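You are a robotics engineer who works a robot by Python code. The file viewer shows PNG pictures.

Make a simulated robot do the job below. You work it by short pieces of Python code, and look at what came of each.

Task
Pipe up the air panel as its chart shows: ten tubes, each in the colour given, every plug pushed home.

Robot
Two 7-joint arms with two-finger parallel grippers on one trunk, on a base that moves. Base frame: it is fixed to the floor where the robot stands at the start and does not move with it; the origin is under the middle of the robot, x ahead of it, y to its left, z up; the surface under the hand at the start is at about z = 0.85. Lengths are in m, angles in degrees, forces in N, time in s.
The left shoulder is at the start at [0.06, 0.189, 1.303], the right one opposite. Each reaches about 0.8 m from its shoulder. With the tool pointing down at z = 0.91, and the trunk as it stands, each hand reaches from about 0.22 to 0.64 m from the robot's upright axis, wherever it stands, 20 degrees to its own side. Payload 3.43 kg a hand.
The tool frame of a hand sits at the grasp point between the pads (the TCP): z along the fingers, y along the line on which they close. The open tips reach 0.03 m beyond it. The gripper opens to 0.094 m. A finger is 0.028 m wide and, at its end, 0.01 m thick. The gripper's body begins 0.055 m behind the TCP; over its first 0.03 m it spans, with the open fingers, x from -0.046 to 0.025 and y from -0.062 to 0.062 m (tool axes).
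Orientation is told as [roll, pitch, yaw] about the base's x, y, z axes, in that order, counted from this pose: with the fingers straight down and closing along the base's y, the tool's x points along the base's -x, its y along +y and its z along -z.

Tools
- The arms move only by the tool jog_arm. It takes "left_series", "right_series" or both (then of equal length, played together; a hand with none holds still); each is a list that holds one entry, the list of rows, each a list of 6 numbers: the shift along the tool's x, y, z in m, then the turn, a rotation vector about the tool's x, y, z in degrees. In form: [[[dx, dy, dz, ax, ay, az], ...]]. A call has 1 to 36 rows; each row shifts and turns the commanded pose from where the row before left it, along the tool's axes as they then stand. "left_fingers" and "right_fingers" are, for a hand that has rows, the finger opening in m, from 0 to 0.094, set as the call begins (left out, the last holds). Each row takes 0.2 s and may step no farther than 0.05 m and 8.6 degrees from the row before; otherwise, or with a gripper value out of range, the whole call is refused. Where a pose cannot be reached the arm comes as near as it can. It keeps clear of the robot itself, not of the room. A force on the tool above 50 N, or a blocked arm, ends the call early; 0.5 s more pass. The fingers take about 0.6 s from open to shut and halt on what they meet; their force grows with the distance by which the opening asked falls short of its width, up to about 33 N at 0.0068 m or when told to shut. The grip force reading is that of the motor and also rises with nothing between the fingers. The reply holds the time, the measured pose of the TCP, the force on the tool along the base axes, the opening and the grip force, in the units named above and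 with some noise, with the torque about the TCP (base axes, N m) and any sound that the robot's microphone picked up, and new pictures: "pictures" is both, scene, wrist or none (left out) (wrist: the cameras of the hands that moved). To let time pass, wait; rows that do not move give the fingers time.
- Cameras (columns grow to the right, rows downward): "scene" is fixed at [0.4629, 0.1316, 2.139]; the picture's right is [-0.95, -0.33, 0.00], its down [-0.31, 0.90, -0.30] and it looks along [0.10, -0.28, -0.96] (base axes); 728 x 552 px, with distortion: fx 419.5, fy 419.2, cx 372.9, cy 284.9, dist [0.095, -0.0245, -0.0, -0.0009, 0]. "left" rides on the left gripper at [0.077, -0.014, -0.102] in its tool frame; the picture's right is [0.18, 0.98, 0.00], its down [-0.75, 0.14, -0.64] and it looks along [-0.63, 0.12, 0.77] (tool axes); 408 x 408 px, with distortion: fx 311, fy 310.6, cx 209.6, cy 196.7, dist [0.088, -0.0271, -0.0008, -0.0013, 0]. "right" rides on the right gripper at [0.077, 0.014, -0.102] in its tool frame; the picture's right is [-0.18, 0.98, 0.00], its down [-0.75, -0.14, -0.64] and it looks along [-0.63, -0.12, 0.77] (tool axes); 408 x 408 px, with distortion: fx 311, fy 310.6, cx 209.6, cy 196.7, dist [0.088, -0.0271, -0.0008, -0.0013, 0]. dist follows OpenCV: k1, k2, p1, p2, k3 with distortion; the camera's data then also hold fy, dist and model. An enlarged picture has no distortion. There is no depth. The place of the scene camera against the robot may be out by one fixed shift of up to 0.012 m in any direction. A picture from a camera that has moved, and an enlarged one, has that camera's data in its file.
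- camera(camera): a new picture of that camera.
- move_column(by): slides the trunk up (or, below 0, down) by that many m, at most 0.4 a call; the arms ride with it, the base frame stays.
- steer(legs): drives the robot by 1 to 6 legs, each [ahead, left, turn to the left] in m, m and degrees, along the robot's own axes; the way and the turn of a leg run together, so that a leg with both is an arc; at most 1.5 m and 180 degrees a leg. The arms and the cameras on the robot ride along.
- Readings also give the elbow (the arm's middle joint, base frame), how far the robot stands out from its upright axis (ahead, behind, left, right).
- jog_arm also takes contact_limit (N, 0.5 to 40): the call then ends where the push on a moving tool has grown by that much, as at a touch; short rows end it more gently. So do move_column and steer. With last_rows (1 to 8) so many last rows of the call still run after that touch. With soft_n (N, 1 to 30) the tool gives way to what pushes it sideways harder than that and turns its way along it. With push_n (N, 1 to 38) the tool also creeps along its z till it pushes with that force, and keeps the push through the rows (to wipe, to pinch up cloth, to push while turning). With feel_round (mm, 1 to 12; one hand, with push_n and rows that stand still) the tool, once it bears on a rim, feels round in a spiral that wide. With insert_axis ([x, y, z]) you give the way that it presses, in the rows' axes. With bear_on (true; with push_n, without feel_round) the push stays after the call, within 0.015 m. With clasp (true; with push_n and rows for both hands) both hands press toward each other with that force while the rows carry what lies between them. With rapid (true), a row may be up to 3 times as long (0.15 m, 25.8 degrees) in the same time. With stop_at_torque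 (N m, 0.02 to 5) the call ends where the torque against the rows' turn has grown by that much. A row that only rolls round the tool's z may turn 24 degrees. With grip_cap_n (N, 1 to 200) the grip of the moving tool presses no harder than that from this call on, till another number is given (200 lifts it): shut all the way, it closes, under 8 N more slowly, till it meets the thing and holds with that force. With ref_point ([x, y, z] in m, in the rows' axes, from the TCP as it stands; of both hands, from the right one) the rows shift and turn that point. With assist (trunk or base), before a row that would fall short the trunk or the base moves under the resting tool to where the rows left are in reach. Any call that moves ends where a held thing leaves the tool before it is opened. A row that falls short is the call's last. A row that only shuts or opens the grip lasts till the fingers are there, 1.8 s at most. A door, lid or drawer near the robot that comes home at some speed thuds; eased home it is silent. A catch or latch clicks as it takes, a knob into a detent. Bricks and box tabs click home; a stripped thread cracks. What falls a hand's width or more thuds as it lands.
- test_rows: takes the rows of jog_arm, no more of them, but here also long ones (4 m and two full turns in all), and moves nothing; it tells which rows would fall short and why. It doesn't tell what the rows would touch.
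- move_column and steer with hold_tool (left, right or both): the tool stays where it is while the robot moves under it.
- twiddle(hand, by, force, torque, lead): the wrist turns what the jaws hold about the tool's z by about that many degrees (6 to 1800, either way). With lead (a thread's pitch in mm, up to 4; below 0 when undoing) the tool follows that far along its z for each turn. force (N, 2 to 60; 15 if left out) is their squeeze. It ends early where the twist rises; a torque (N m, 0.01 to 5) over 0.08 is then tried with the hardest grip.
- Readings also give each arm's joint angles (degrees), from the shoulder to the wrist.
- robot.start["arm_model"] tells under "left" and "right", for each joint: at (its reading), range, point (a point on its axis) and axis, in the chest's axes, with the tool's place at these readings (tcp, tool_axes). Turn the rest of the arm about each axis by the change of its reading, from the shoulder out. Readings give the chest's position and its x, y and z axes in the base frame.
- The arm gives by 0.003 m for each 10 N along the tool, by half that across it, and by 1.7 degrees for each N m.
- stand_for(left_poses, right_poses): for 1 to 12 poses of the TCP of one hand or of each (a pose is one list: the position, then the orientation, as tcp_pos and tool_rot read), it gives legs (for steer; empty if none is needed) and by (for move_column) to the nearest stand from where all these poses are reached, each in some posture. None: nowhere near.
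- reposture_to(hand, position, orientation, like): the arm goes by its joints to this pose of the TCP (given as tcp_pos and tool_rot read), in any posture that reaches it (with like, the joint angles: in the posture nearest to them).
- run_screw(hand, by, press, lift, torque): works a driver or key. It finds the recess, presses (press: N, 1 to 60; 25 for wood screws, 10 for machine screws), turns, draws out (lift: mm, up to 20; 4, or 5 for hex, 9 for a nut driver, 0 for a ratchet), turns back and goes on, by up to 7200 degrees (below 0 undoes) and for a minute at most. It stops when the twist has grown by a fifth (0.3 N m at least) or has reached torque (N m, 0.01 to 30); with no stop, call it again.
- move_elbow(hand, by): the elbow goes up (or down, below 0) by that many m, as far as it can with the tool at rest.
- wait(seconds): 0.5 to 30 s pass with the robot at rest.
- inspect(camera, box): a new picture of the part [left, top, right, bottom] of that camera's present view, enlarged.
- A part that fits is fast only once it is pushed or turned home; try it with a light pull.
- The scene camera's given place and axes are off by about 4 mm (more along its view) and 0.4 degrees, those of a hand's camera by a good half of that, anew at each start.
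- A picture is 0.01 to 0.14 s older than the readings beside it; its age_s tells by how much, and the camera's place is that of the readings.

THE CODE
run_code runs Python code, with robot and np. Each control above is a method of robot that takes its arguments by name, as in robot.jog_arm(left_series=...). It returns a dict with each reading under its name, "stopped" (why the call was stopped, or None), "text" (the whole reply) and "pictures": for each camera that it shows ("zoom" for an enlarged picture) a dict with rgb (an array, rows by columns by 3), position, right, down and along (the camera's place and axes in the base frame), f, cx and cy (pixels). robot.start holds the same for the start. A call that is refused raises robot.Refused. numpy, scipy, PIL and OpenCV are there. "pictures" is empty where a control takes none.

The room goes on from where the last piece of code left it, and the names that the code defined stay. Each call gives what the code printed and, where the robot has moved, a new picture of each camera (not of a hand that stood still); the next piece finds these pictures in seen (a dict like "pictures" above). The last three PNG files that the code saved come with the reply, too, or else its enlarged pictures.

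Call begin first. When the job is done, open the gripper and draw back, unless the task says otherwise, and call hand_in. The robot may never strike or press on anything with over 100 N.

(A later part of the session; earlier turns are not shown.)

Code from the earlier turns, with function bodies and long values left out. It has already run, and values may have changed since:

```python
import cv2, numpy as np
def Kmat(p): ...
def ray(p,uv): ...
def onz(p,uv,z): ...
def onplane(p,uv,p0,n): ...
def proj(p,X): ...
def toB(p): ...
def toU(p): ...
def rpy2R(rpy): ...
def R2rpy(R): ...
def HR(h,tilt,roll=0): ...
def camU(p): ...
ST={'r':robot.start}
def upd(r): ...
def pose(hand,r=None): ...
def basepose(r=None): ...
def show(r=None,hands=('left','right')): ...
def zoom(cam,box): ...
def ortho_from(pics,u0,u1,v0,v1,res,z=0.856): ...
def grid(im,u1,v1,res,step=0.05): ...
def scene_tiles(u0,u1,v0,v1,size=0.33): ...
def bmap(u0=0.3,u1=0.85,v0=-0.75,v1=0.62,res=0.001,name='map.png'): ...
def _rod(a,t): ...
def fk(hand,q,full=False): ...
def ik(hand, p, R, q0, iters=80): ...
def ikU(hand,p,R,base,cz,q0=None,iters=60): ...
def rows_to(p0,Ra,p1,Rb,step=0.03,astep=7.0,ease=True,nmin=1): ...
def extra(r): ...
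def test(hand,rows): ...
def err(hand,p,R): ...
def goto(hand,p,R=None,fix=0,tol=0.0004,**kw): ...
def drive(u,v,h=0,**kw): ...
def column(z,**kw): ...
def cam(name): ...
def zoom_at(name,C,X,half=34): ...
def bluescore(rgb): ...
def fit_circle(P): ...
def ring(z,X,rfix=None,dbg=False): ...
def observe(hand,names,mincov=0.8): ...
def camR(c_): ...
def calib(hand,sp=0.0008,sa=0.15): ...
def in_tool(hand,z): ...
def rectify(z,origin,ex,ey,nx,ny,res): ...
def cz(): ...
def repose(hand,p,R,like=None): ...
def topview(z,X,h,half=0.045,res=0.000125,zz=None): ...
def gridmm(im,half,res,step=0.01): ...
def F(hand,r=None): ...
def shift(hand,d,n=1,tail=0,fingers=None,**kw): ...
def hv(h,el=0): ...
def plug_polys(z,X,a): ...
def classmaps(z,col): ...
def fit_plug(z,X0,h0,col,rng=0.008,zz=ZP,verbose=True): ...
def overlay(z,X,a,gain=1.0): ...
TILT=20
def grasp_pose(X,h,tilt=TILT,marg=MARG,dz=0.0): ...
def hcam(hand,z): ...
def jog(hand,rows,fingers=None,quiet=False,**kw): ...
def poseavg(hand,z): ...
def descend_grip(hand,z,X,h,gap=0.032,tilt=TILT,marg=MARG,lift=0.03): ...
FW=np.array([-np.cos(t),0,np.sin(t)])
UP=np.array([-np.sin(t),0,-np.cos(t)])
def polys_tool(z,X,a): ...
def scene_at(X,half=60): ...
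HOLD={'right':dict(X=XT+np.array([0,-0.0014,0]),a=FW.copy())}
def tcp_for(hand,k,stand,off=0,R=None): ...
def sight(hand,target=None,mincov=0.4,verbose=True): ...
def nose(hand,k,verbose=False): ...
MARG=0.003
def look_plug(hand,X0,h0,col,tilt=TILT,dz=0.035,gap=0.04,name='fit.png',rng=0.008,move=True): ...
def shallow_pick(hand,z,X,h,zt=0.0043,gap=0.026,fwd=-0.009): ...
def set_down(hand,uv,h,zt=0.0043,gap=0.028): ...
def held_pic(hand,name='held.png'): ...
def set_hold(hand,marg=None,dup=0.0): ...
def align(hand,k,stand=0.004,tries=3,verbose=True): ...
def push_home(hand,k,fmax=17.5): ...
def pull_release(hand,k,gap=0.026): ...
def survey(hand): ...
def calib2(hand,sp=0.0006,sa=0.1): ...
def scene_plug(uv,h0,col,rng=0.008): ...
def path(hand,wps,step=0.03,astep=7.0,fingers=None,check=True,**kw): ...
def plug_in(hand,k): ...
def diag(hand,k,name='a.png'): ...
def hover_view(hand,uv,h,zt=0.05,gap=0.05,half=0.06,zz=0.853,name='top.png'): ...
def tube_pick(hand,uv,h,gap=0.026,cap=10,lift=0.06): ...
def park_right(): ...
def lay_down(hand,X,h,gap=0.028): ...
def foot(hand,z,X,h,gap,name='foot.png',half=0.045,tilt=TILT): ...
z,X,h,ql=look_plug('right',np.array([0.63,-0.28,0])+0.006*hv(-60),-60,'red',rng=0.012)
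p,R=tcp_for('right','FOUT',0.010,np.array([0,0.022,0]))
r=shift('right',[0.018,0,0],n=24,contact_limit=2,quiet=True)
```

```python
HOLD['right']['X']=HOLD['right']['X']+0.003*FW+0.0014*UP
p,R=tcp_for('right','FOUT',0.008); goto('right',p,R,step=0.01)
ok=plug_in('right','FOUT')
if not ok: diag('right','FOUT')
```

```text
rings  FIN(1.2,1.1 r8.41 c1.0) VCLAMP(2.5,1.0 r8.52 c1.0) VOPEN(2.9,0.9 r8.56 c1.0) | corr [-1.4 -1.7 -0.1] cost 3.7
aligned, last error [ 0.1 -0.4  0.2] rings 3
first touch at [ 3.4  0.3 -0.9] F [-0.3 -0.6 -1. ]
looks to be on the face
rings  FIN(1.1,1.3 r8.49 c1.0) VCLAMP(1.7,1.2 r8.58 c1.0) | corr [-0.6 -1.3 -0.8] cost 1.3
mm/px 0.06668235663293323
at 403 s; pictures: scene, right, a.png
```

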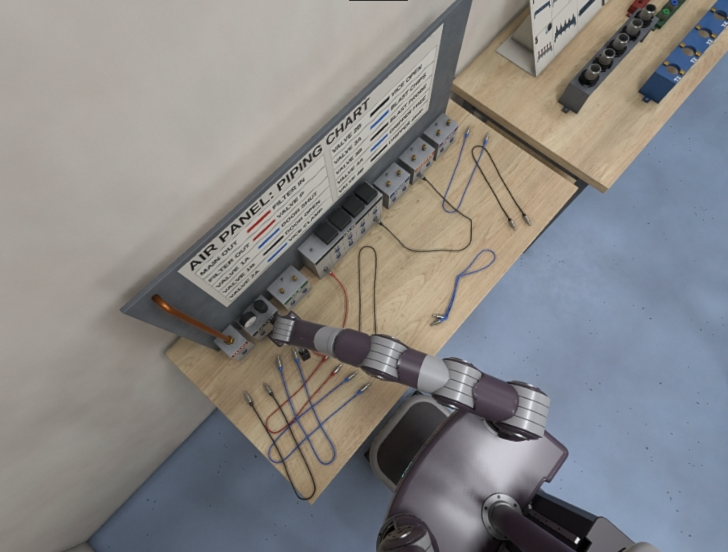

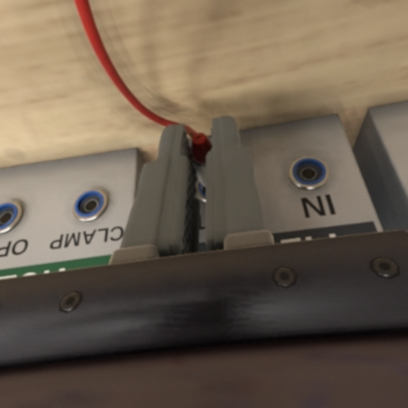

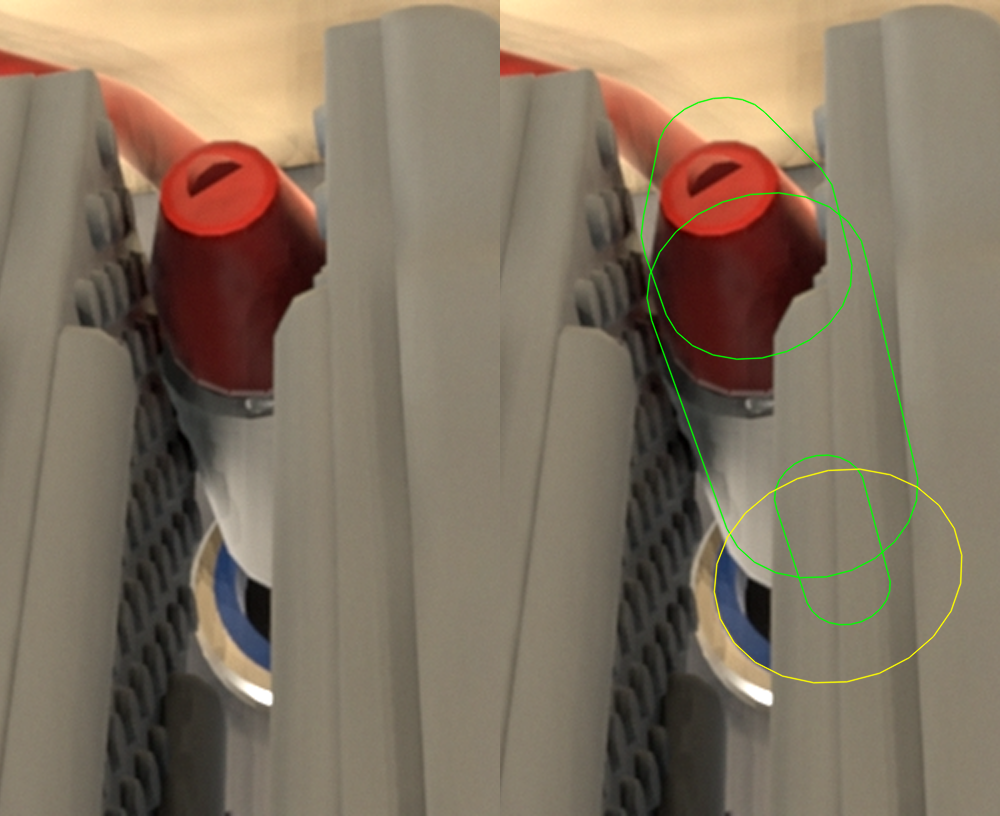

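```python
for i in range(7):
    r=shift('right',[0.001,0,0],n=1,tail=3); f=F('right')
    d,o=nose('right','FOUT'); print(i,'F',f.round(1),'nose',d.round(1),o.round(1),r['right_finger_gap'])
    if f[0]<-7 : break
diag('right','FOUT')
```

```text
0 F [-0.7 -1.8 -2.5] nose [ 4.4 -0.  -1.4] [  0.2 -19.7  -0.2] 0.0117
1 F [-1.8 -2.8 -1.1] nose [ 4.7  0.1 -1.1] [  0.2 -19.6  -0.2] 0.0113
2 F [-2.  -2.6 -1.4] nose [ 5.6  0.1 -0.7] [  0.2 -19.8  -0.2] 0.0115
3 F [-2.8 -3.6 -0.8] nose [ 6.4  0.1 -0.2] [  0.1 -19.7  -0.3] 0.0114
4 F [-2.2 -2.9 -1. ] nose [ 7.1 -0.   0.2] [  0.1 -19.7  -0.3] 0.0114
5 F [-4.4 -2.1  0.5] nose [ 7.9 -0.   0.2] [  0.1 -19.7  -0.2] 0.0114
6 F [-4.8 -2.9 -1.1] nose [ 9.4 -0.1 -0.1] [  0.  -19.7  -0.3] 0.0114
rings  FIN(0.5,2.2 r8.40 c1.0) VCLAMP(2.4,2.1 r8.51 c1.0) | corr [-1.7 -1.1 -0.8] cost 3.3
mm/px 0.06668235663293323
at 409 s; pictures: scene, right, a.png
```

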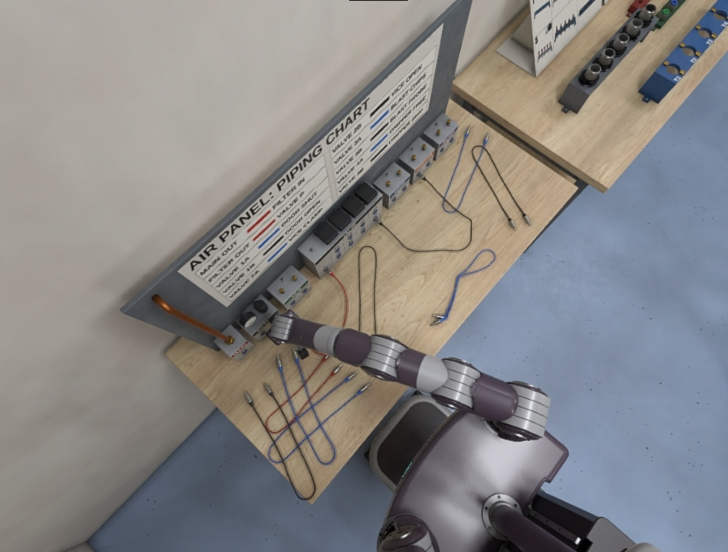

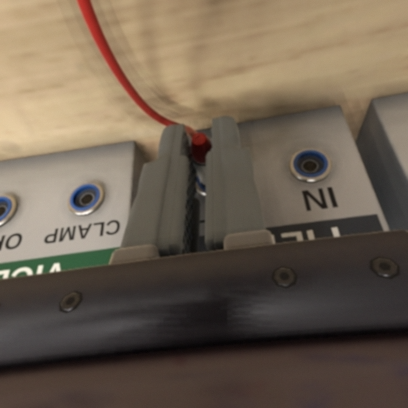

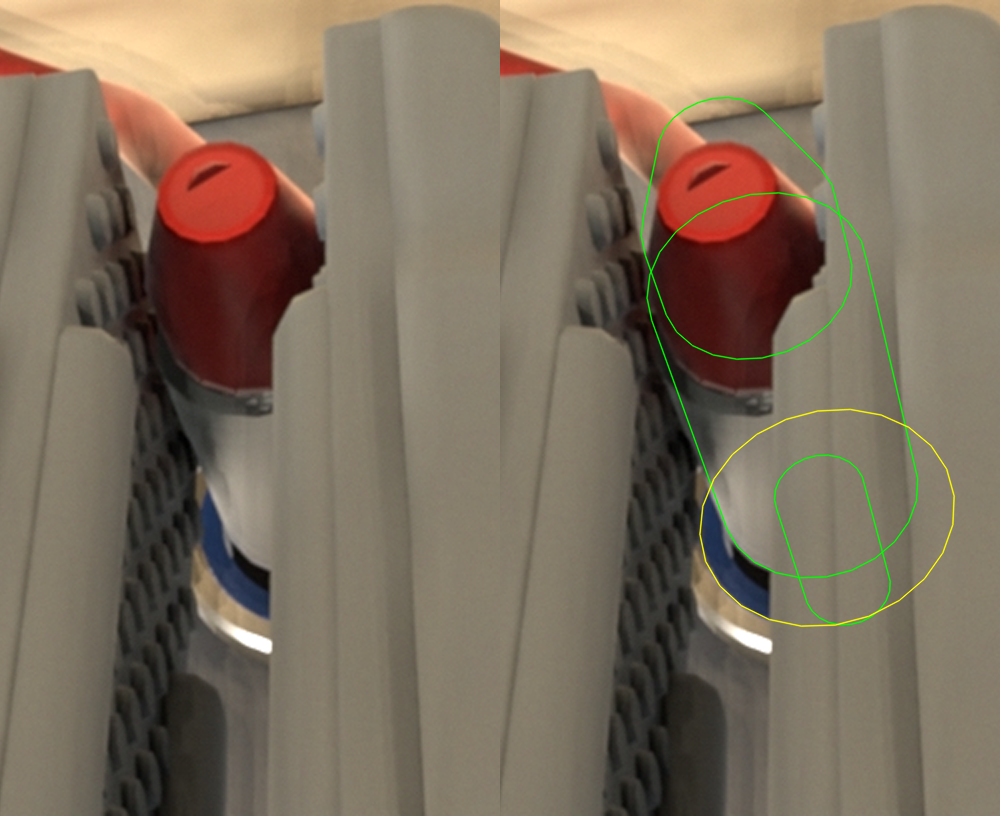

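```python
def push_on(hand,k,fmax=17.5):
    log=[]; snapped=False
    for i in range(24):
        r=shift(hand,[0.001,0,0],n=1,tail=3); f=F(hand); log.append(round(-f[0],1))
        if 'snap' in r['text']: snapped=True; log.append('SNAP')
        if (snapped and f[0]<-12) or f[0]<-fmax or abs(f[1])>8 or abs(f[2])>8: break
    d,o=nose(hand,k); print('push',[str(x) for x in log],'F',f.round(1),'nose',d.round(1),o.round(1))
    return snapped
r=shift('right',[0,-0.0007,-0.0016],n=2,tail=3); print(F('right'),nose('right','FOUT'))
ok=push_on('right','FOUT')
if ok: ok=pull_release('right','FOUT')
if not ok: diag('right','FOUT')
```

```text
[-2.638  -1.2086  3.    ] (array([ 9.4884, -0.0907, -0.0382]), array([  0.1459, -20.0527,  -0.1874]))
NOTE: heard: snap
push ['5.4', '5.9', '8.2', '9.2', '10.9', '11.9', '13.4', '14.3', '15.9', '11.9', 'SNAP', '11.5', '12.5'] F [-12.5  -0.7  -0.1] nose [16.2  0.  -1.5] [  0.1 -19.3  -0. ]
pull ['-2.8', '1.7', '3.7', '6.8'] depth 16.2 -> 16.2 HOLDS
at 429 s; pictures: scene, right, home.png
```

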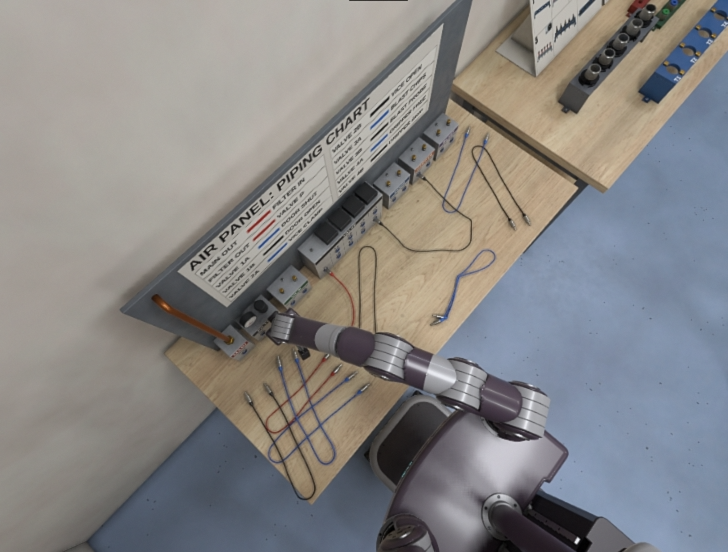

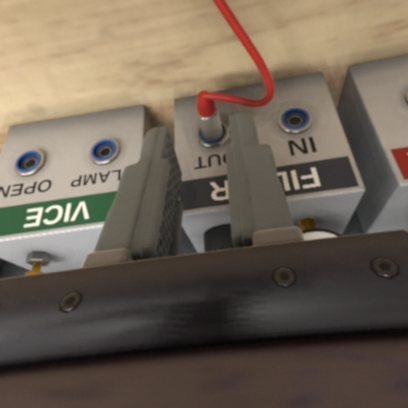

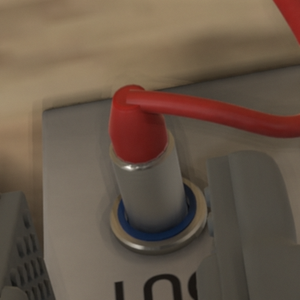

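```python
park_right(); m=bmap(0.33,0.82,-0.2,0.62,res=0.0008)
```

```text
at 434 s; pictures: scene, right, map.png
```

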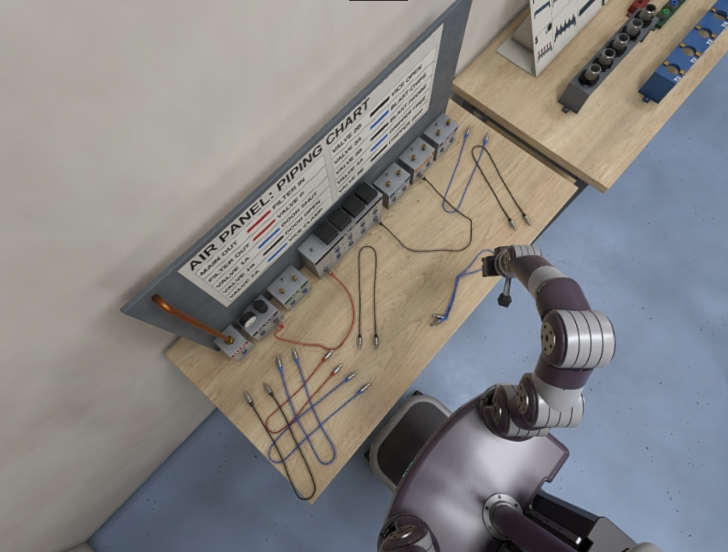

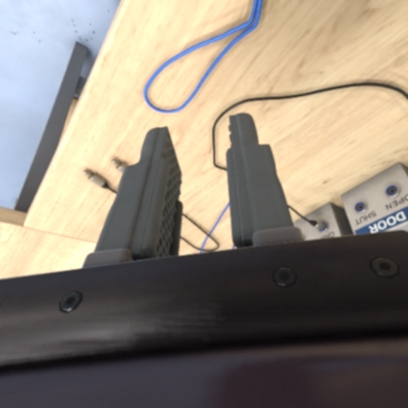

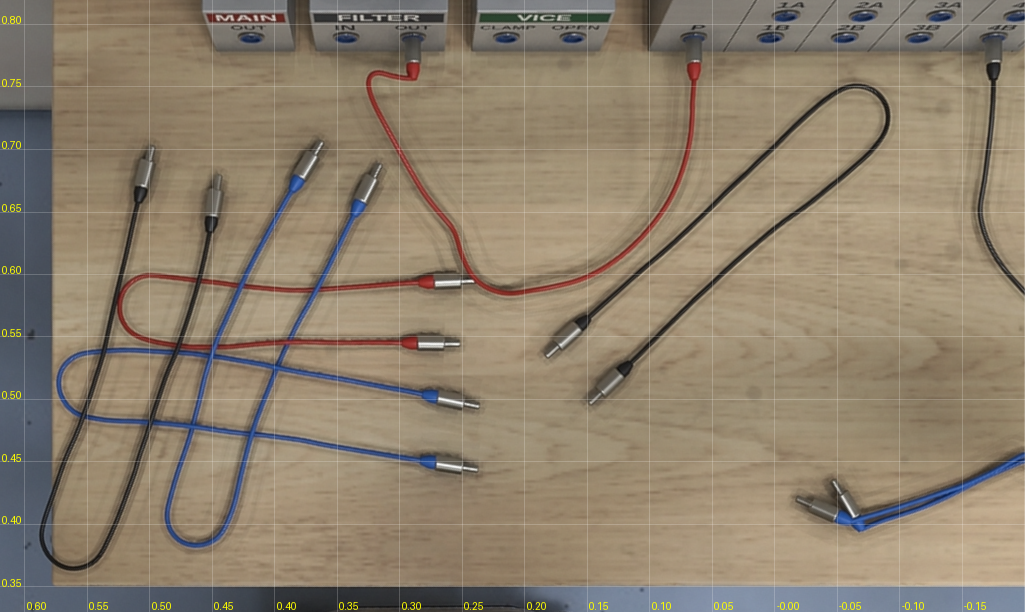

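```python
def stands(hand,poses,vs=None,czs=(1.17,1.25,1.33),ub=0.09,top=4):
    out=[]; s=1 if hand=='left' else -1
    vs=np.arange(-0.40,0.31,0.07) if vs is None else vs
    for vb in vs:
        for c_ in czs:
            m=1e9; qs=[]
            for p,R in poses:
                q,e,mg=ikU(hand,p,R,[ub,vb,0],c_,iters=40); qs.append(q.round(0))
                m=min(m,-e*1000 if e>0.001 else min(mg.min(),q[5]+3))
            out.append((round(float(m),1),round(float(vb),2),c_,qs))
    out.sort(key=lambda o:-o[0])
    for o in out[:top]: print(o)
    return out
X0,h0,im=scene_plug([0.503,0.142],133,'black')
o=stands('right',[grasp_pose(X0,h0,TILT,MARG),grasp_pose(X0,h0,TILT,MARG,dz=0.05)])
print([x for x in o if abs(x[1]-0.02)<0.04])
```

```text
plug [0.504  0.1401 0.8565] 137.0 shift [ 1.  -1.9  4. ] quality 149
(17.6, 0.16, 1.33, [array([ -13.,   75.,   23.,   60.,   28.,   37., -149.]), array([ -13.,   66.,   24.,   67.,   28.,   37., -148.])])
(17.2, 0.23, 1.33, [array([  -4.,   73.,   27.,   60.,   25.,   37., -155.]), array([  -4.,   63.,   28.,   68.,   25.,   37., -154.])])
(15.7, 0.09, 1.33, [array([ -22.,   80.,   17.,   56.,   30.,   39., -140.]), array([ -22.,   70.,   20.,   64.,   29.,   39., -140.])])
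(14.3, 0.16, 1.25, [array([ -13.,   60.,   24.,   72.,   27.,   38., -147.]), array([ -13.,   52.,   24.,   78.,   26.,   41., -146.])])
[(11.1, 0.02, 1.33, [array([ -30.,   88.,   10.,   48.,   28.,   44., -130.]), array([ -30.,   76.,   14.,   56.,   28.,   43., -130.])]), (9.0, 0.02, 1.25, [array([ -30.,   71.,   16.,   60.,   28.,   44., -130.]), array([ -30.,   62.,   17.,   65.,   27.,   46., -128.])]), (3.5, 0.02, 1.17, [array([ -30.,   57.,   17.,   68.,   26.,   48., -127.]), array([ -30.,   51.,   16.,   71.,   25.,   52., -125.])])]
at 434 s; pictures: 983_zoom.png
```

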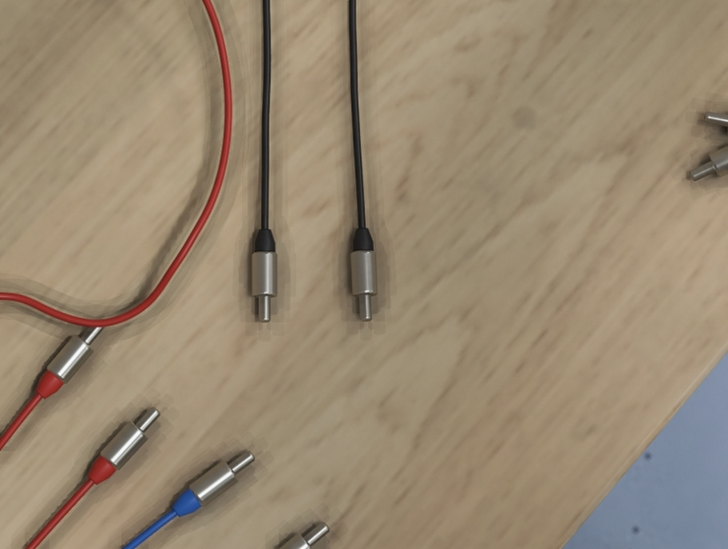

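```python
drive(0.09,0.09); column(1.24)
path('right',[([0.48,-0.05,1.04],HR(45,8)),([0.50,0.10,0.98],HR(h0,12))],step=0.04)
z,X,h,ql=look_plug('right',X0,h0,'black'); show(hands=['right'])
```

```text
plug [0.5112 0.1427 0.8565] 136.2 shift [ 5.2  2.6 -0.8] quality 152
t 445.5 stopped None base [0.088  0.0876 0.14  ] chest z 1.2393
  right [0.5261 0.1217 0.9193] [ -0.1 -19.9 137.2] F [-0.1 -0.3 -0.9] gap 0.0394 grip 0.0 q [-21.9, 52.4, 29.5, 66.1, 26.6, 43.7, -136.4]
at 445 s; pictures: scene, right, left, fit.png
```

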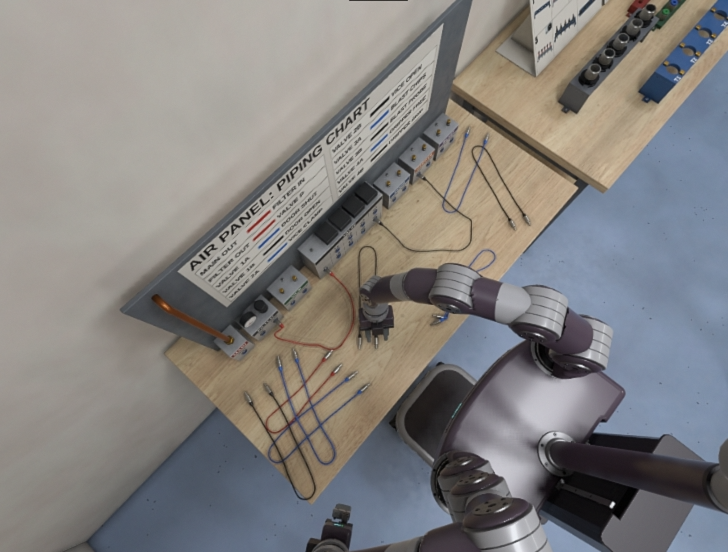

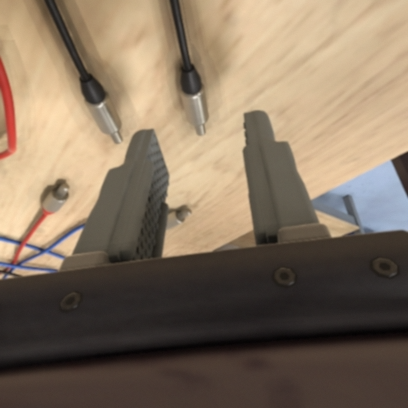

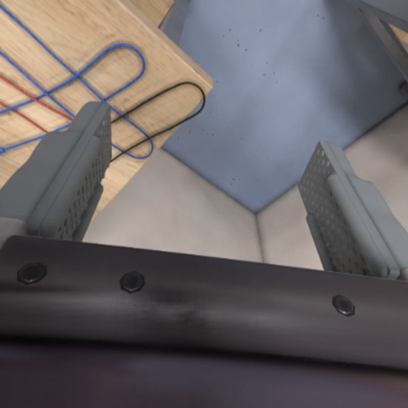

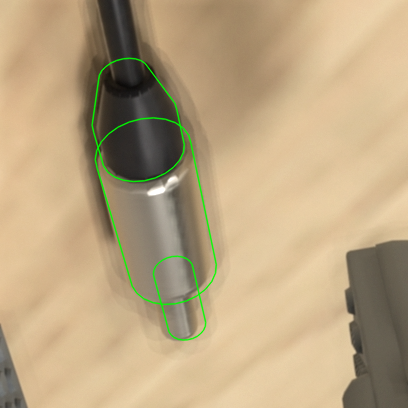

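```python
descend_grip('right',z,X,h,marg=MARG); set_hold('right'); held_pic('right')
path('right',[([0.53,0.09,1.0],HR(100,15)),([0.56,-0.02,1.10],HR(20,22)),([0.63,-0.22,1.05],HR(-20,22))],step=0.018,astep=5)
column(1.18)
p,R=tcp_for('right','DOPEN',0.015)
path('right',[([0.69,-0.257,0.96],HR(0,TILT)),(p,R)],step=0.016,astep=5); show(hands=['right'])
held_pic('right','held2.png')
```

```text
touch z err -0.3 mm
gap 0.0113 grip 32.9 F [-0.2  0.   1. ]
lifted gap 0.0113 F [ 0.6  0.2 -0.1]
t 465.6 stopped None base [0.088  0.0876 0.14  ] chest z 1.1808
  right [ 0.725  -0.2559  0.917 ] [  0.1 -20.2  -0.3] F [-0.2  1.1 -0.1] gap 0.0116 grip 32.7 q [17.4, 67.4, 0.5, 65.2, 12.7, 28.0, -27.4]
at 466 s; pictures: scene, right, left, held.png, held2.png
```

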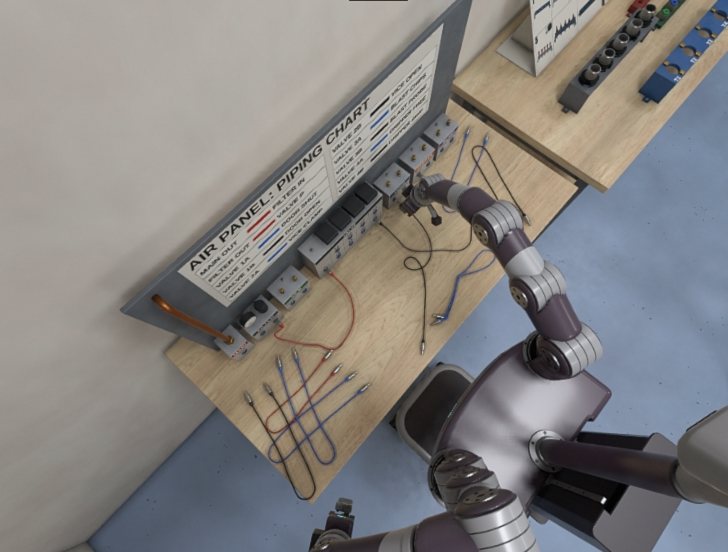

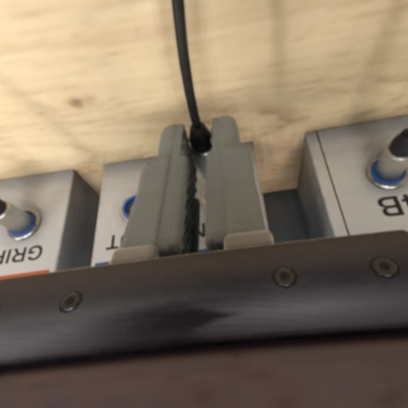

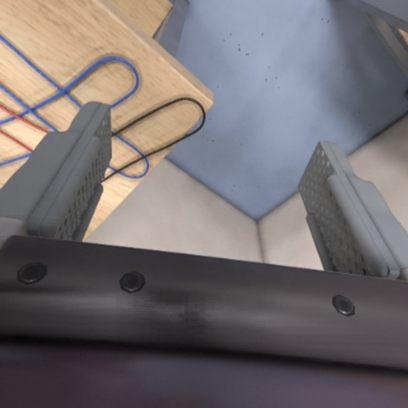

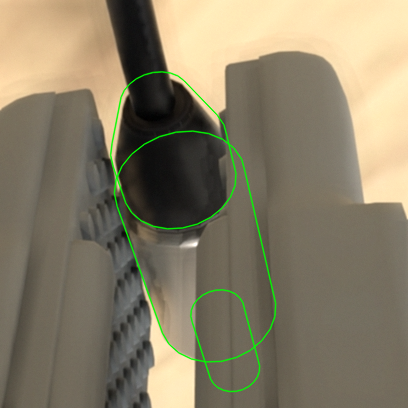

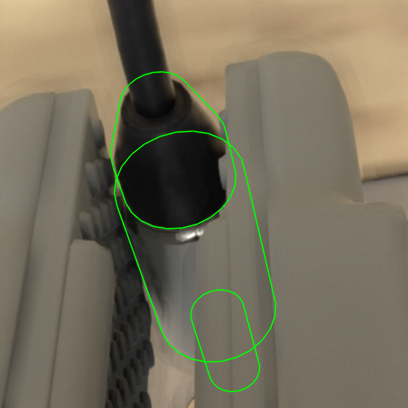

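```python
ok=plug_in('right','DOPEN')
if not ok: diag('right','DOPEN')
else:
    park_right(); m=bmap(0.33,0.82,-0.5,0.25,res=0.0009)
```

```text
rings  4B(0.7,1.1 r8.54 c0.7) DSHUT(-0.1,0.4 r8.50 c0.5) GGRIP(-0.1,0.8 r8.39 c0.6) | corr [ 0.4 -0.2 -0.9] cost 1.2
aligned, last error [-0.1 -0.1 -0.7] rings 2
first touch at [ 5.6  0.1 -0.1] F [-0.4 -0.6  0.2]
NOTE: heard: snap
push ['5.6', '3.8', '6.4', '8.1', '9.6', '11.2', '10.4', '10.2', '8.9', '9.6', 'SNAP', '9.3', '10.4', '10.4', '11.3', '14.9'] F [-14.9  -0.3   1.3] nose [17.8 -0.1 -1.3] [  0.1 -19.1  -0.2]
pull ['-3.3', '1.3', '5.3'] depth 17.8 -> 17.6 HOLDS
at 494 s; pictures: scene, right, home.png, map.png
```

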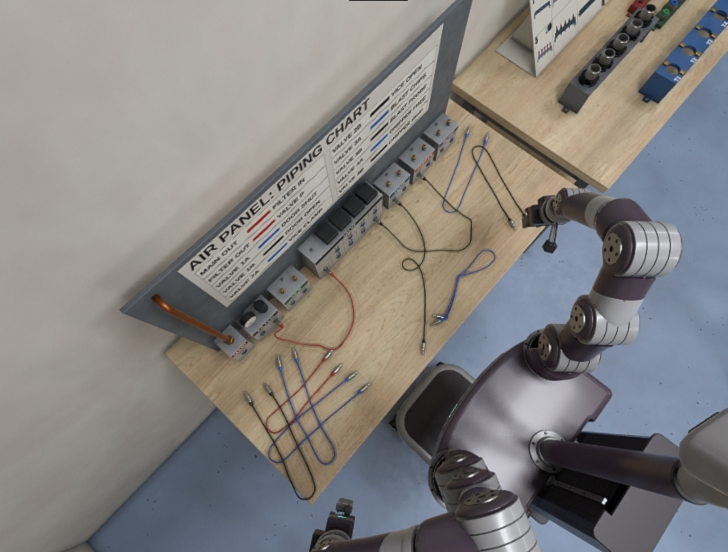

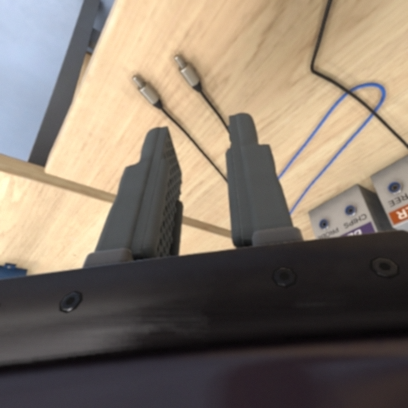

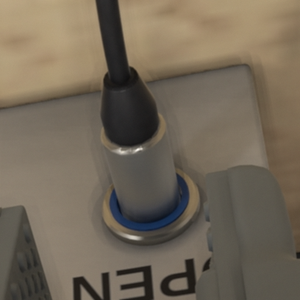

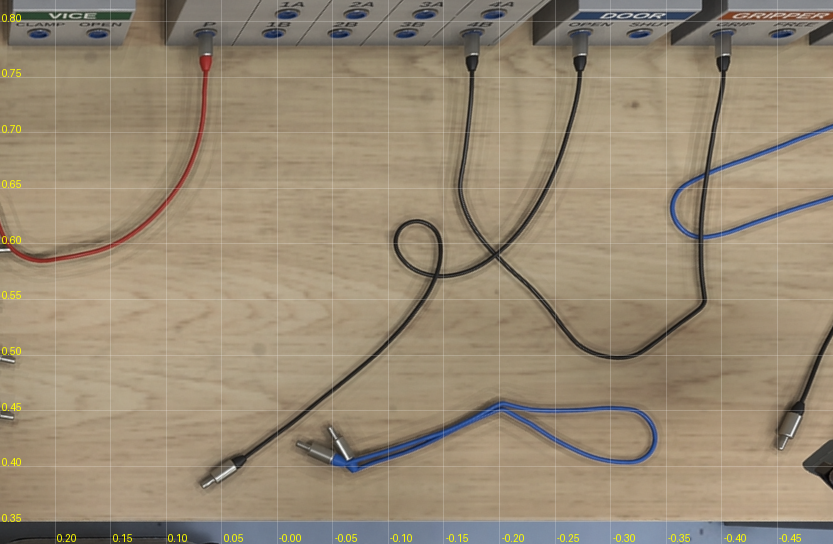

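```python
X0,h0,im=scene_plug([0.386,0.062],124,'black')
print(ikU('right',*grasp_pose(X0,h0,TILT,MARG),basepose(),1.24)[:2])
column(1.24)
path('right',[([0.46,-0.12,1.04],HR(45,8)),([0.41,0.03,0.98],HR(h0,12))],step=0.04)
z,X,h,ql=look_plug('right',X0+[0.003,0,0],h0,'black'); show(hands=['right'])
```

```text
plug [0.3869 0.0578 0.8565] 128.8 shift [ 0.9 -4.2  4.8] quality 159
(array([ -15.2404,   26.0128,   69.4749,   72.9594,   44.3762,   26.7279, -155.892 ]), np.float64(1.960522306422846e-16))
plug [0.3943 0.0621 0.8565] 125.2 shift [ 2.4  4.3 -3.5] quality 167
t 503.0 stopped None base [0.088  0.0876 0.14  ] chest z 1.24
  right [0.4094 0.0377 0.9162] [  0.2 -20.2 128.9] F [0.1 0.2 0.6] gap 0.0403 grip 0.0 q [-14.8, 27.4, 54.8, 88.0, 46.6, 25.7, -159.0]
at 503 s; pictures: scene, right, left, fit.png
```

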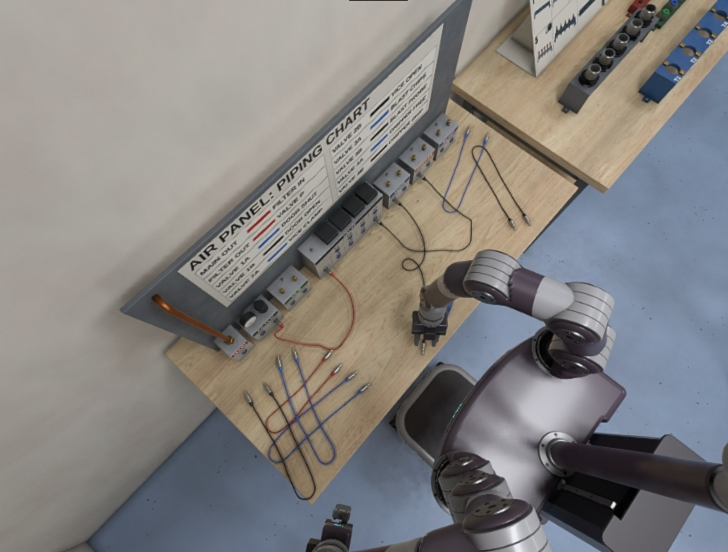

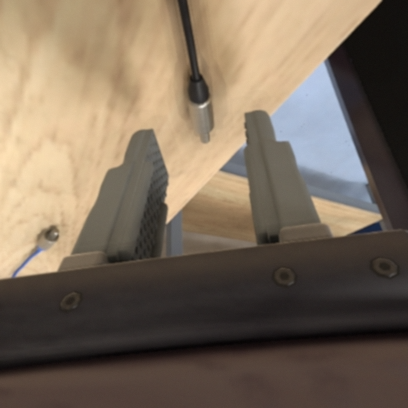

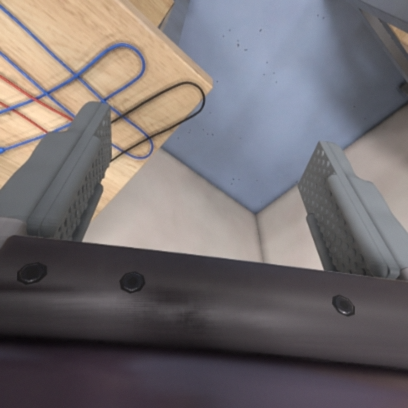

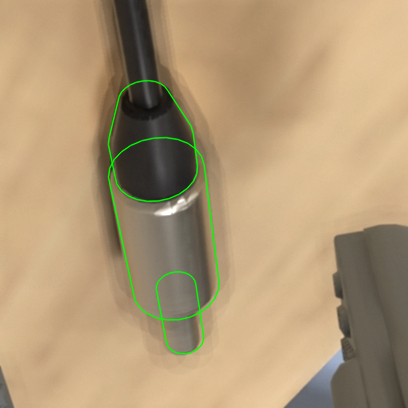

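```python
descend_grip('right',z,X,h,marg=MARG); set_hold('right'); held_pic('right')
path('right',[([0.45,0.04,0.98],HR(100,15)),([0.58,0.03,1.0],HR(45,20))],step=0.018,astep=5)
column(1.18)
p,R=tcp_for('right','1B',0.015)
path('right',[([0.69,0.012,0.96],HR(0,TILT)),(p,R)],step=0.016,astep=5); show(hands=['right'])
held_pic('right','held2.png')
```

```text
touch z err 0.6 mm
gap 0.0112 grip 32.8 F [-0.6 -0.3  0.5]
lifted gap 0.0112 F [ 0.1 -0.5 -0.3]
t 518.5 stopped None base [0.088  0.0876 0.14  ] chest z 1.1827
  right [0.7251 0.0117 0.9155] [  0.3 -19.8   0. ] F [-1.3  1.2 -0.3] gap 0.0113 grip 32.9 q [-12.1, 68.5, -5.3, 73.2, -9.1, 24.3, 19.8]
at 518 s; pictures: scene, right, left, held.png, held2.png
```

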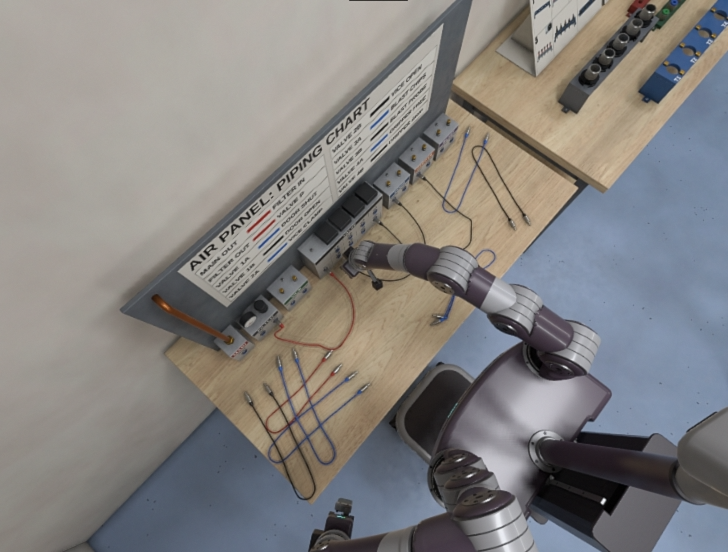

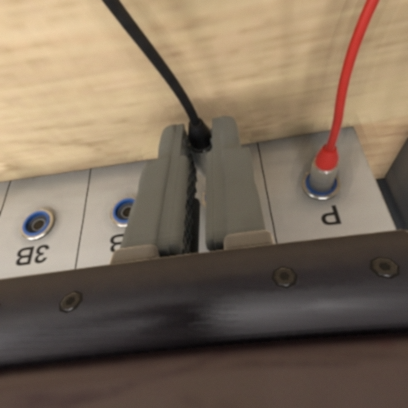

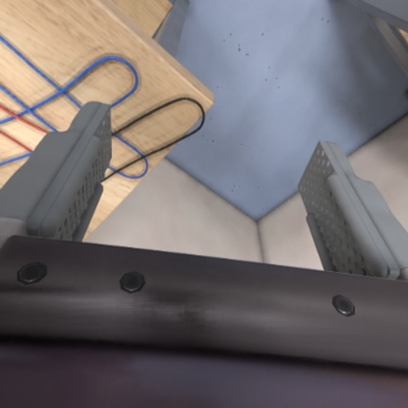

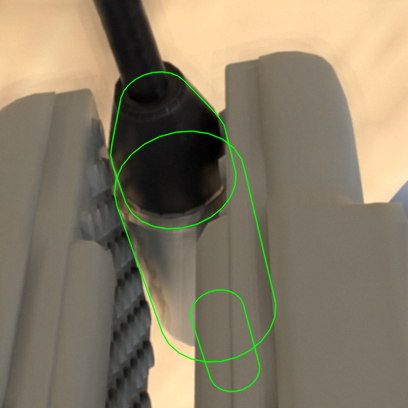

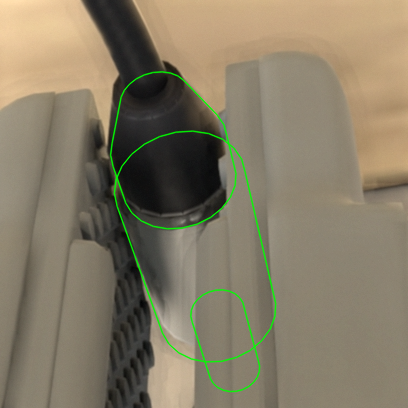

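```python
def push_home(hand,k,fmax=17.5):
    r=shift(hand,[0.016,0,0],n=16,contact_limit=4,quiet=True); d,o=nose(hand,k); snapped='snap' in r['text']
    print('first touch at',d.round(1),'F',F(hand).round(1))
    if d[0]<4.0:
        d0=d
        for i in range(4):
            r=shift(hand,[0.001,0,0],n=1,tail=3); f=F(hand)
            if f[0]<-5.5: break
        d,o=nose(hand,k); print(' nudged to',d.round(1),'F',f.round(1))
        if d[0]<4.3: print('looks to be on the face'); return False
    log=[]
    for i in range(24):
        f=F(hand)
        r=shift(hand,[0.002 if (f[0]>-8 and not snapped and i<3) else 0.001,0,0],n=1,tail=3); f=F(hand); log.append(round(-f[0],1))
        if 'snap' in r['text']: snapped=True; log.append('SNAP'); ns=i
        if (snapped and (f[0]<-12 or i>=ns+3)) or f[0]<-fmax or abs(f[1])>8 or abs(f[2])>8: break
    d,o=nose(hand,k); print('push',' '.join(str(x) for x in log),'F',f.round(1),'nose',d.round(1),o.round(1))
    return snapped
set_hold('right',0.0008,-0.0006)
ok=plug_in('right','1B')
if not ok: diag('right','1B')
else:
    park_right(); m=bmap(0.33,0.82,-0.75,0.25,res=0.001)
```

```text
rings  P(-0.7,0.8 r8.44 c0.7) 2B(-0.6,0.5 r8.57 c0.6) 3B(-0.7,0.5 r8.62 c1.0) | corr [ 0.1  0.5 -0.6] cost 0.8
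aligned, last error [-0.4 -0.2  0.5] rings 3
first touch at [ 4.3 -0.3 -0.9] F [ 0.4 -2.8 -3.1]
NOTE: heard: snap
push 2.4 3.9 3.9 2.8 6.4 5.9 6.6 8.8 8.8 11.6 12.8 9.2 SNAP 8.7 9.0 11.9 F [-11.9  -2.9   0.8] nose [15.5 -0.1 -1.2] [ -0.4 -19.2   0.1]
pull ['-3.2', '1.5', '2.9', '5.9'] depth 15.5 -> 15.5 HOLDS
at 550 s; pictures: scene, right, home.png, map.png
```

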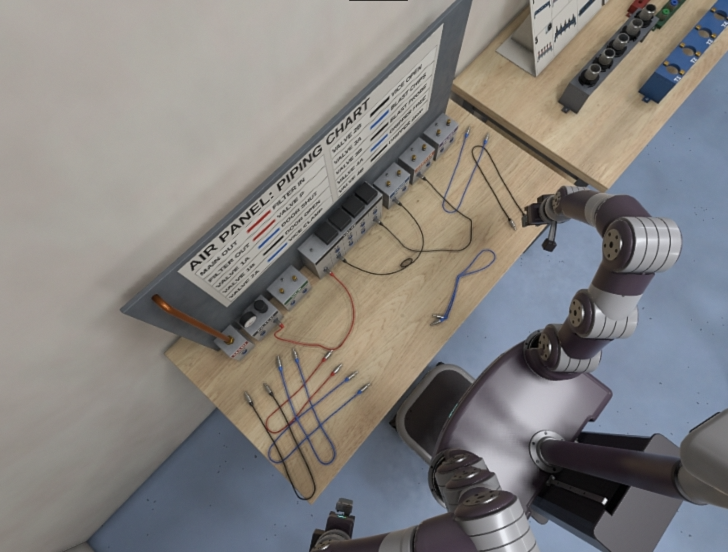

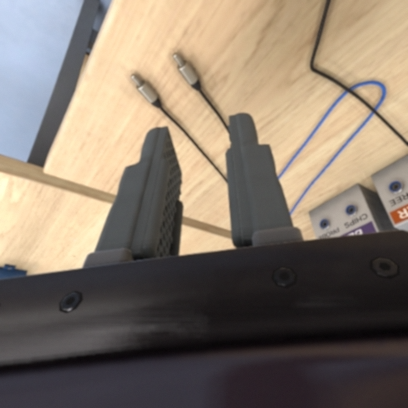

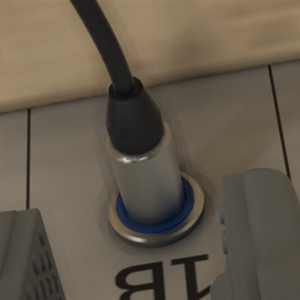

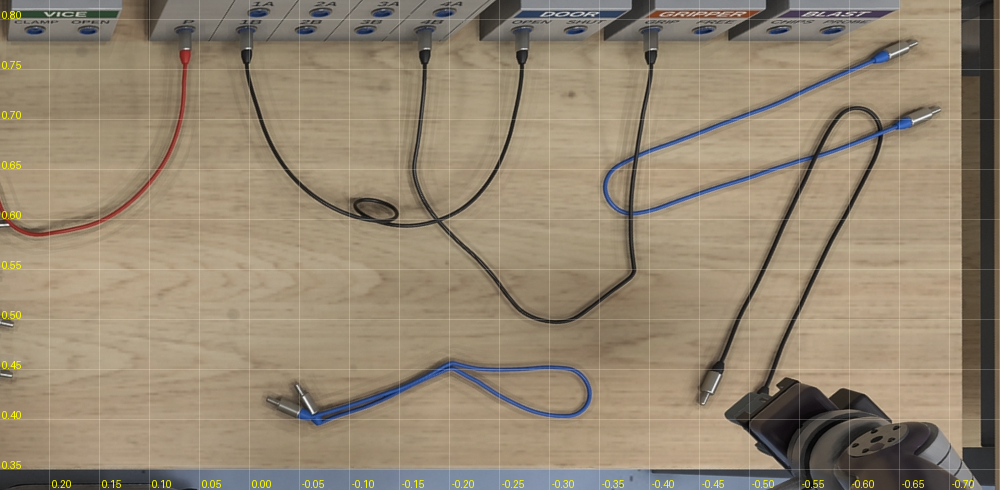

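```python
def front(hand='right'):
    b=basepose(); s=1 if hand=='left' else -1
    path(hand,[([b[0]+0.38,b[1]+s*0.19,max(1.04,cz()-0.15)],HR(0,12))],step=0.04)
front()
X0,h0,im=scene_plug([0.402,-0.501],162,'black')
o=stands('right',[grasp_pose(X0,h0,TILT,MARG),grasp_pose(X0,h0,TILT,MARG,dz=0.05)],vs=[-0.45,-0.40,-0.35,-0.30],czs=(1.25,1.33))
```

```text
plug [ 0.4001 -0.5029  0.8565] 161.6 shift [-1.9 -1.9 -0.4] quality 183
(5.5, -0.45, 1.25, [array([ -17.,   44.,   45.,   79.,   23.,   31., -166.]), array([ -17.,   37.,   40.,   88.,   21.,   33., -165.])])
(3.9, -0.45, 1.33, [array([ -17.,   59.,   47.,   64.,   24.,   29., -168.]), array([ -17.,   49.,   47.,   73.,   24.,   30., -167.])])
(1.0, -0.4, 1.25, [array([  -9.,   44.,   44.,   82.,   19.,   29., -171.]), array([  -9.,   37.,   40.,   91.,   18.,   31., -169.])])
(0.0, -0.4, 1.33, [array([  -9.,   58.,   48.,   66.,   20.,   27., -172.]), array([  -9.,   49.,   46.,   77.,   20.,   28., -172.])])
at 552 s; pictures: scene, right, 1157_zoom.png
```

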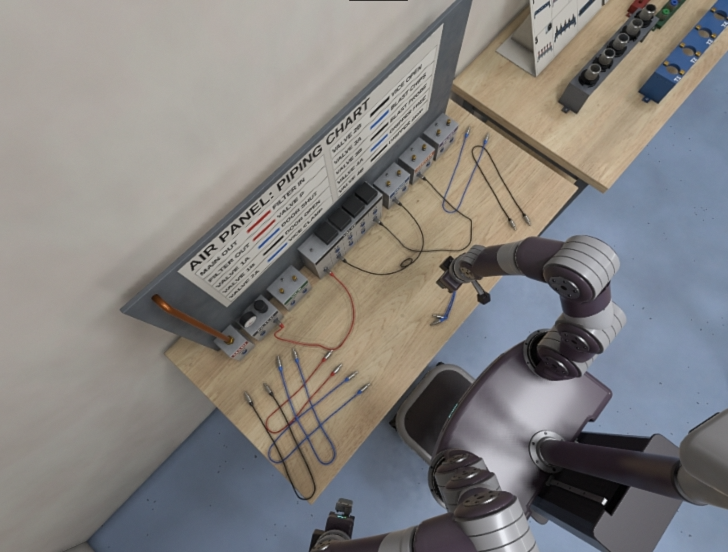

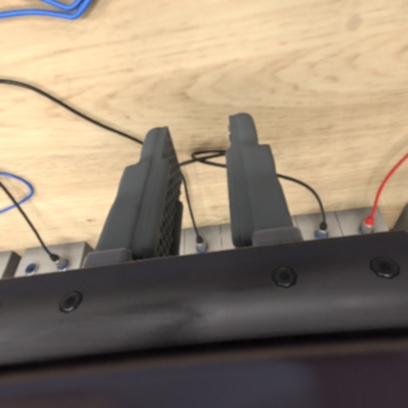

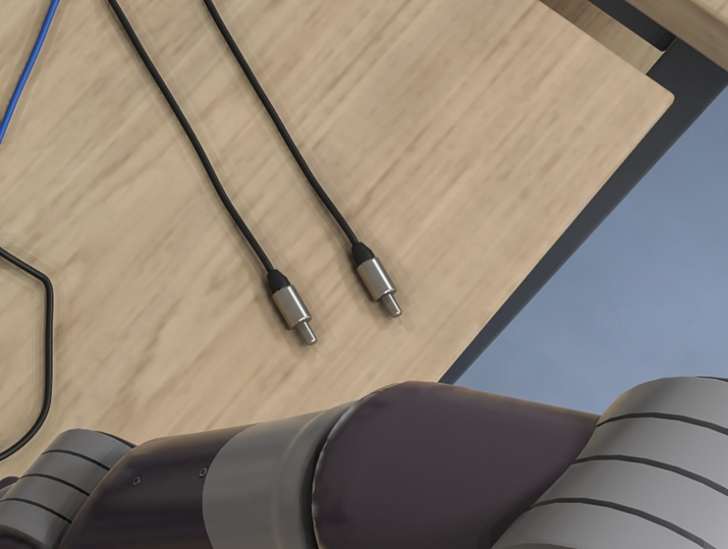

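```python
o=stands('right',[grasp_pose(X0,h0+5,TILT,MARG),grasp_pose(X0,h0+5,TILT,MARG,dz=0.05)],vs=[-0.15,-0.10,-0.05,0.0],czs=(1.25,1.33))
```

```text
(7.8, -0.05, 1.25, [array([ 40.,  63.,  20.,  71., -13.,  44., 164.]), array([ 40.,  55.,  20.,  77., -12.,  47., 163.])])
(7.3, -0.05, 1.33, [array([ 40.,  79.,  17.,  60., -13.,  42., 165.]), array([ 40.,  69.,  20.,  68., -13.,  43., 165.])])
(4.9, 0.0, 1.33, [array([ 44.,  86.,  12.,  50., -13.,  50., 159.]), array([ 44.,  75.,  15.,  58., -13.,  50., 159.])])
(3.0, -0.1, 1.25, [array([ 34.,  59.,  23.,  79., -11.,  39., 169.]), array([ 34.,  51.,  23.,  84., -11.,  42., 168.])])
at 552 s; pictures: none, as the robot has not moved
```

```python
drive(0.09,-0.04); column(1.27)
path('right',[([0.44,-0.38,1.05],HR(-90,8)),([0.42,-0.49,0.98],HR(-170,12)),([0.42,-0.50,0.96],HR(168,16))],step=0.04)
p,R=grasp_pose(X0+[0.003,0.003,0],168,TILT,MARG,dz=0.035); goto('right',p,R,fingers=0.04)
z,X,h,ql=look_plug('right',X0+[0.003,0.003,0],h0,'black',move=False); show(hands=['right'])
```

```text
plug [ 0.4038 -0.4964  0.8565] 157.6 shift [-1.3  3.5 -4.1] quality 160
t 563.9 stopped None base [ 0.0881 -0.0335  0.14  ] chest z 1.2699
  right [ 0.4309 -0.5058  0.9183] [  0.2 -20.  167.9] F [ 0.1 -0.1  0. ] gap 0.04 grip 0.1 q [40.3, 57.8, 27.6, 66.2, -13.0, 46.8, 162.4]
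at 564 s; pictures: scene, right, left, fit.png
```

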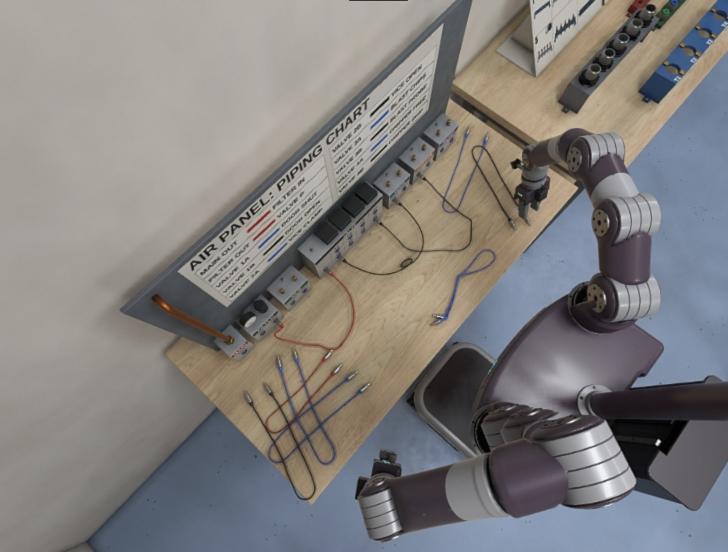

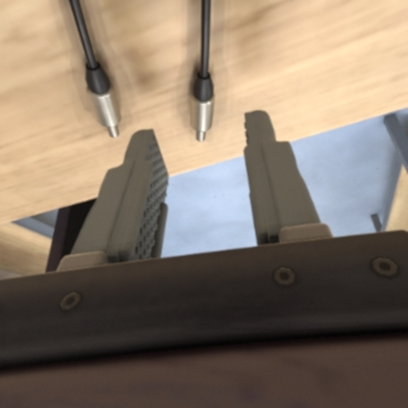

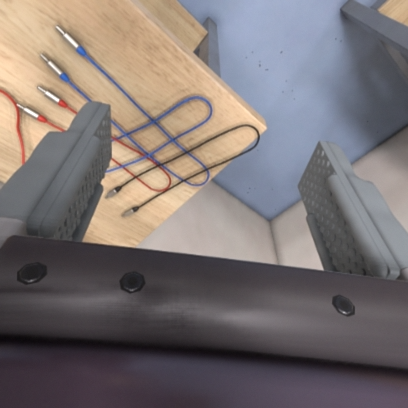

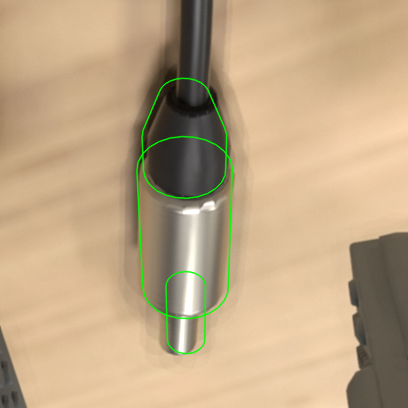

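```python
X2=X-0.014*hv(h)+0.014*hv(164)
descend_grip('right',z,X2,164,marg=MARG); set_hold('right'); held_pic('right')
path('right',[([0.44,-0.50,1.0],HR(-170,8)),([0.50,-0.50,1.10],HR(-90,12)),([0.56,-0.42,1.20],HR(-30,28)),([0.62,-0.16,1.12],HR(10,30))],step=0.018,astep=5)
column(1.18)
p,R=tcp_for('right','3B',0.015)
path('right',[([0.69,-0.104,0.97],HR(0,TILT)),(p,R)],step=0.016,astep=5); show(hands=['right'])
held_pic('right','held2.png')
```

```text
touch z err 0.3 mm
gap 0.0115 grip 32.9 F [ 0.4 -0.  -0.7]
lifted gap 0.0115 F [1.  0.3 0.3]
t 588.2 stopped None base [ 0.0881 -0.0335  0.14  ] chest z 1.1807
  right [ 0.7263 -0.1022  0.9173] [ -0.  -19.8  -0.2] F [-0.1 -0.1 -0.6] gap 0.0115 grip 33.0 q [-13.5, 59.9, 12.9, 61.0, -10.0, 27.2, 22.0]
at 588 s; pictures: scene, right, left, held.png, held2.png
```

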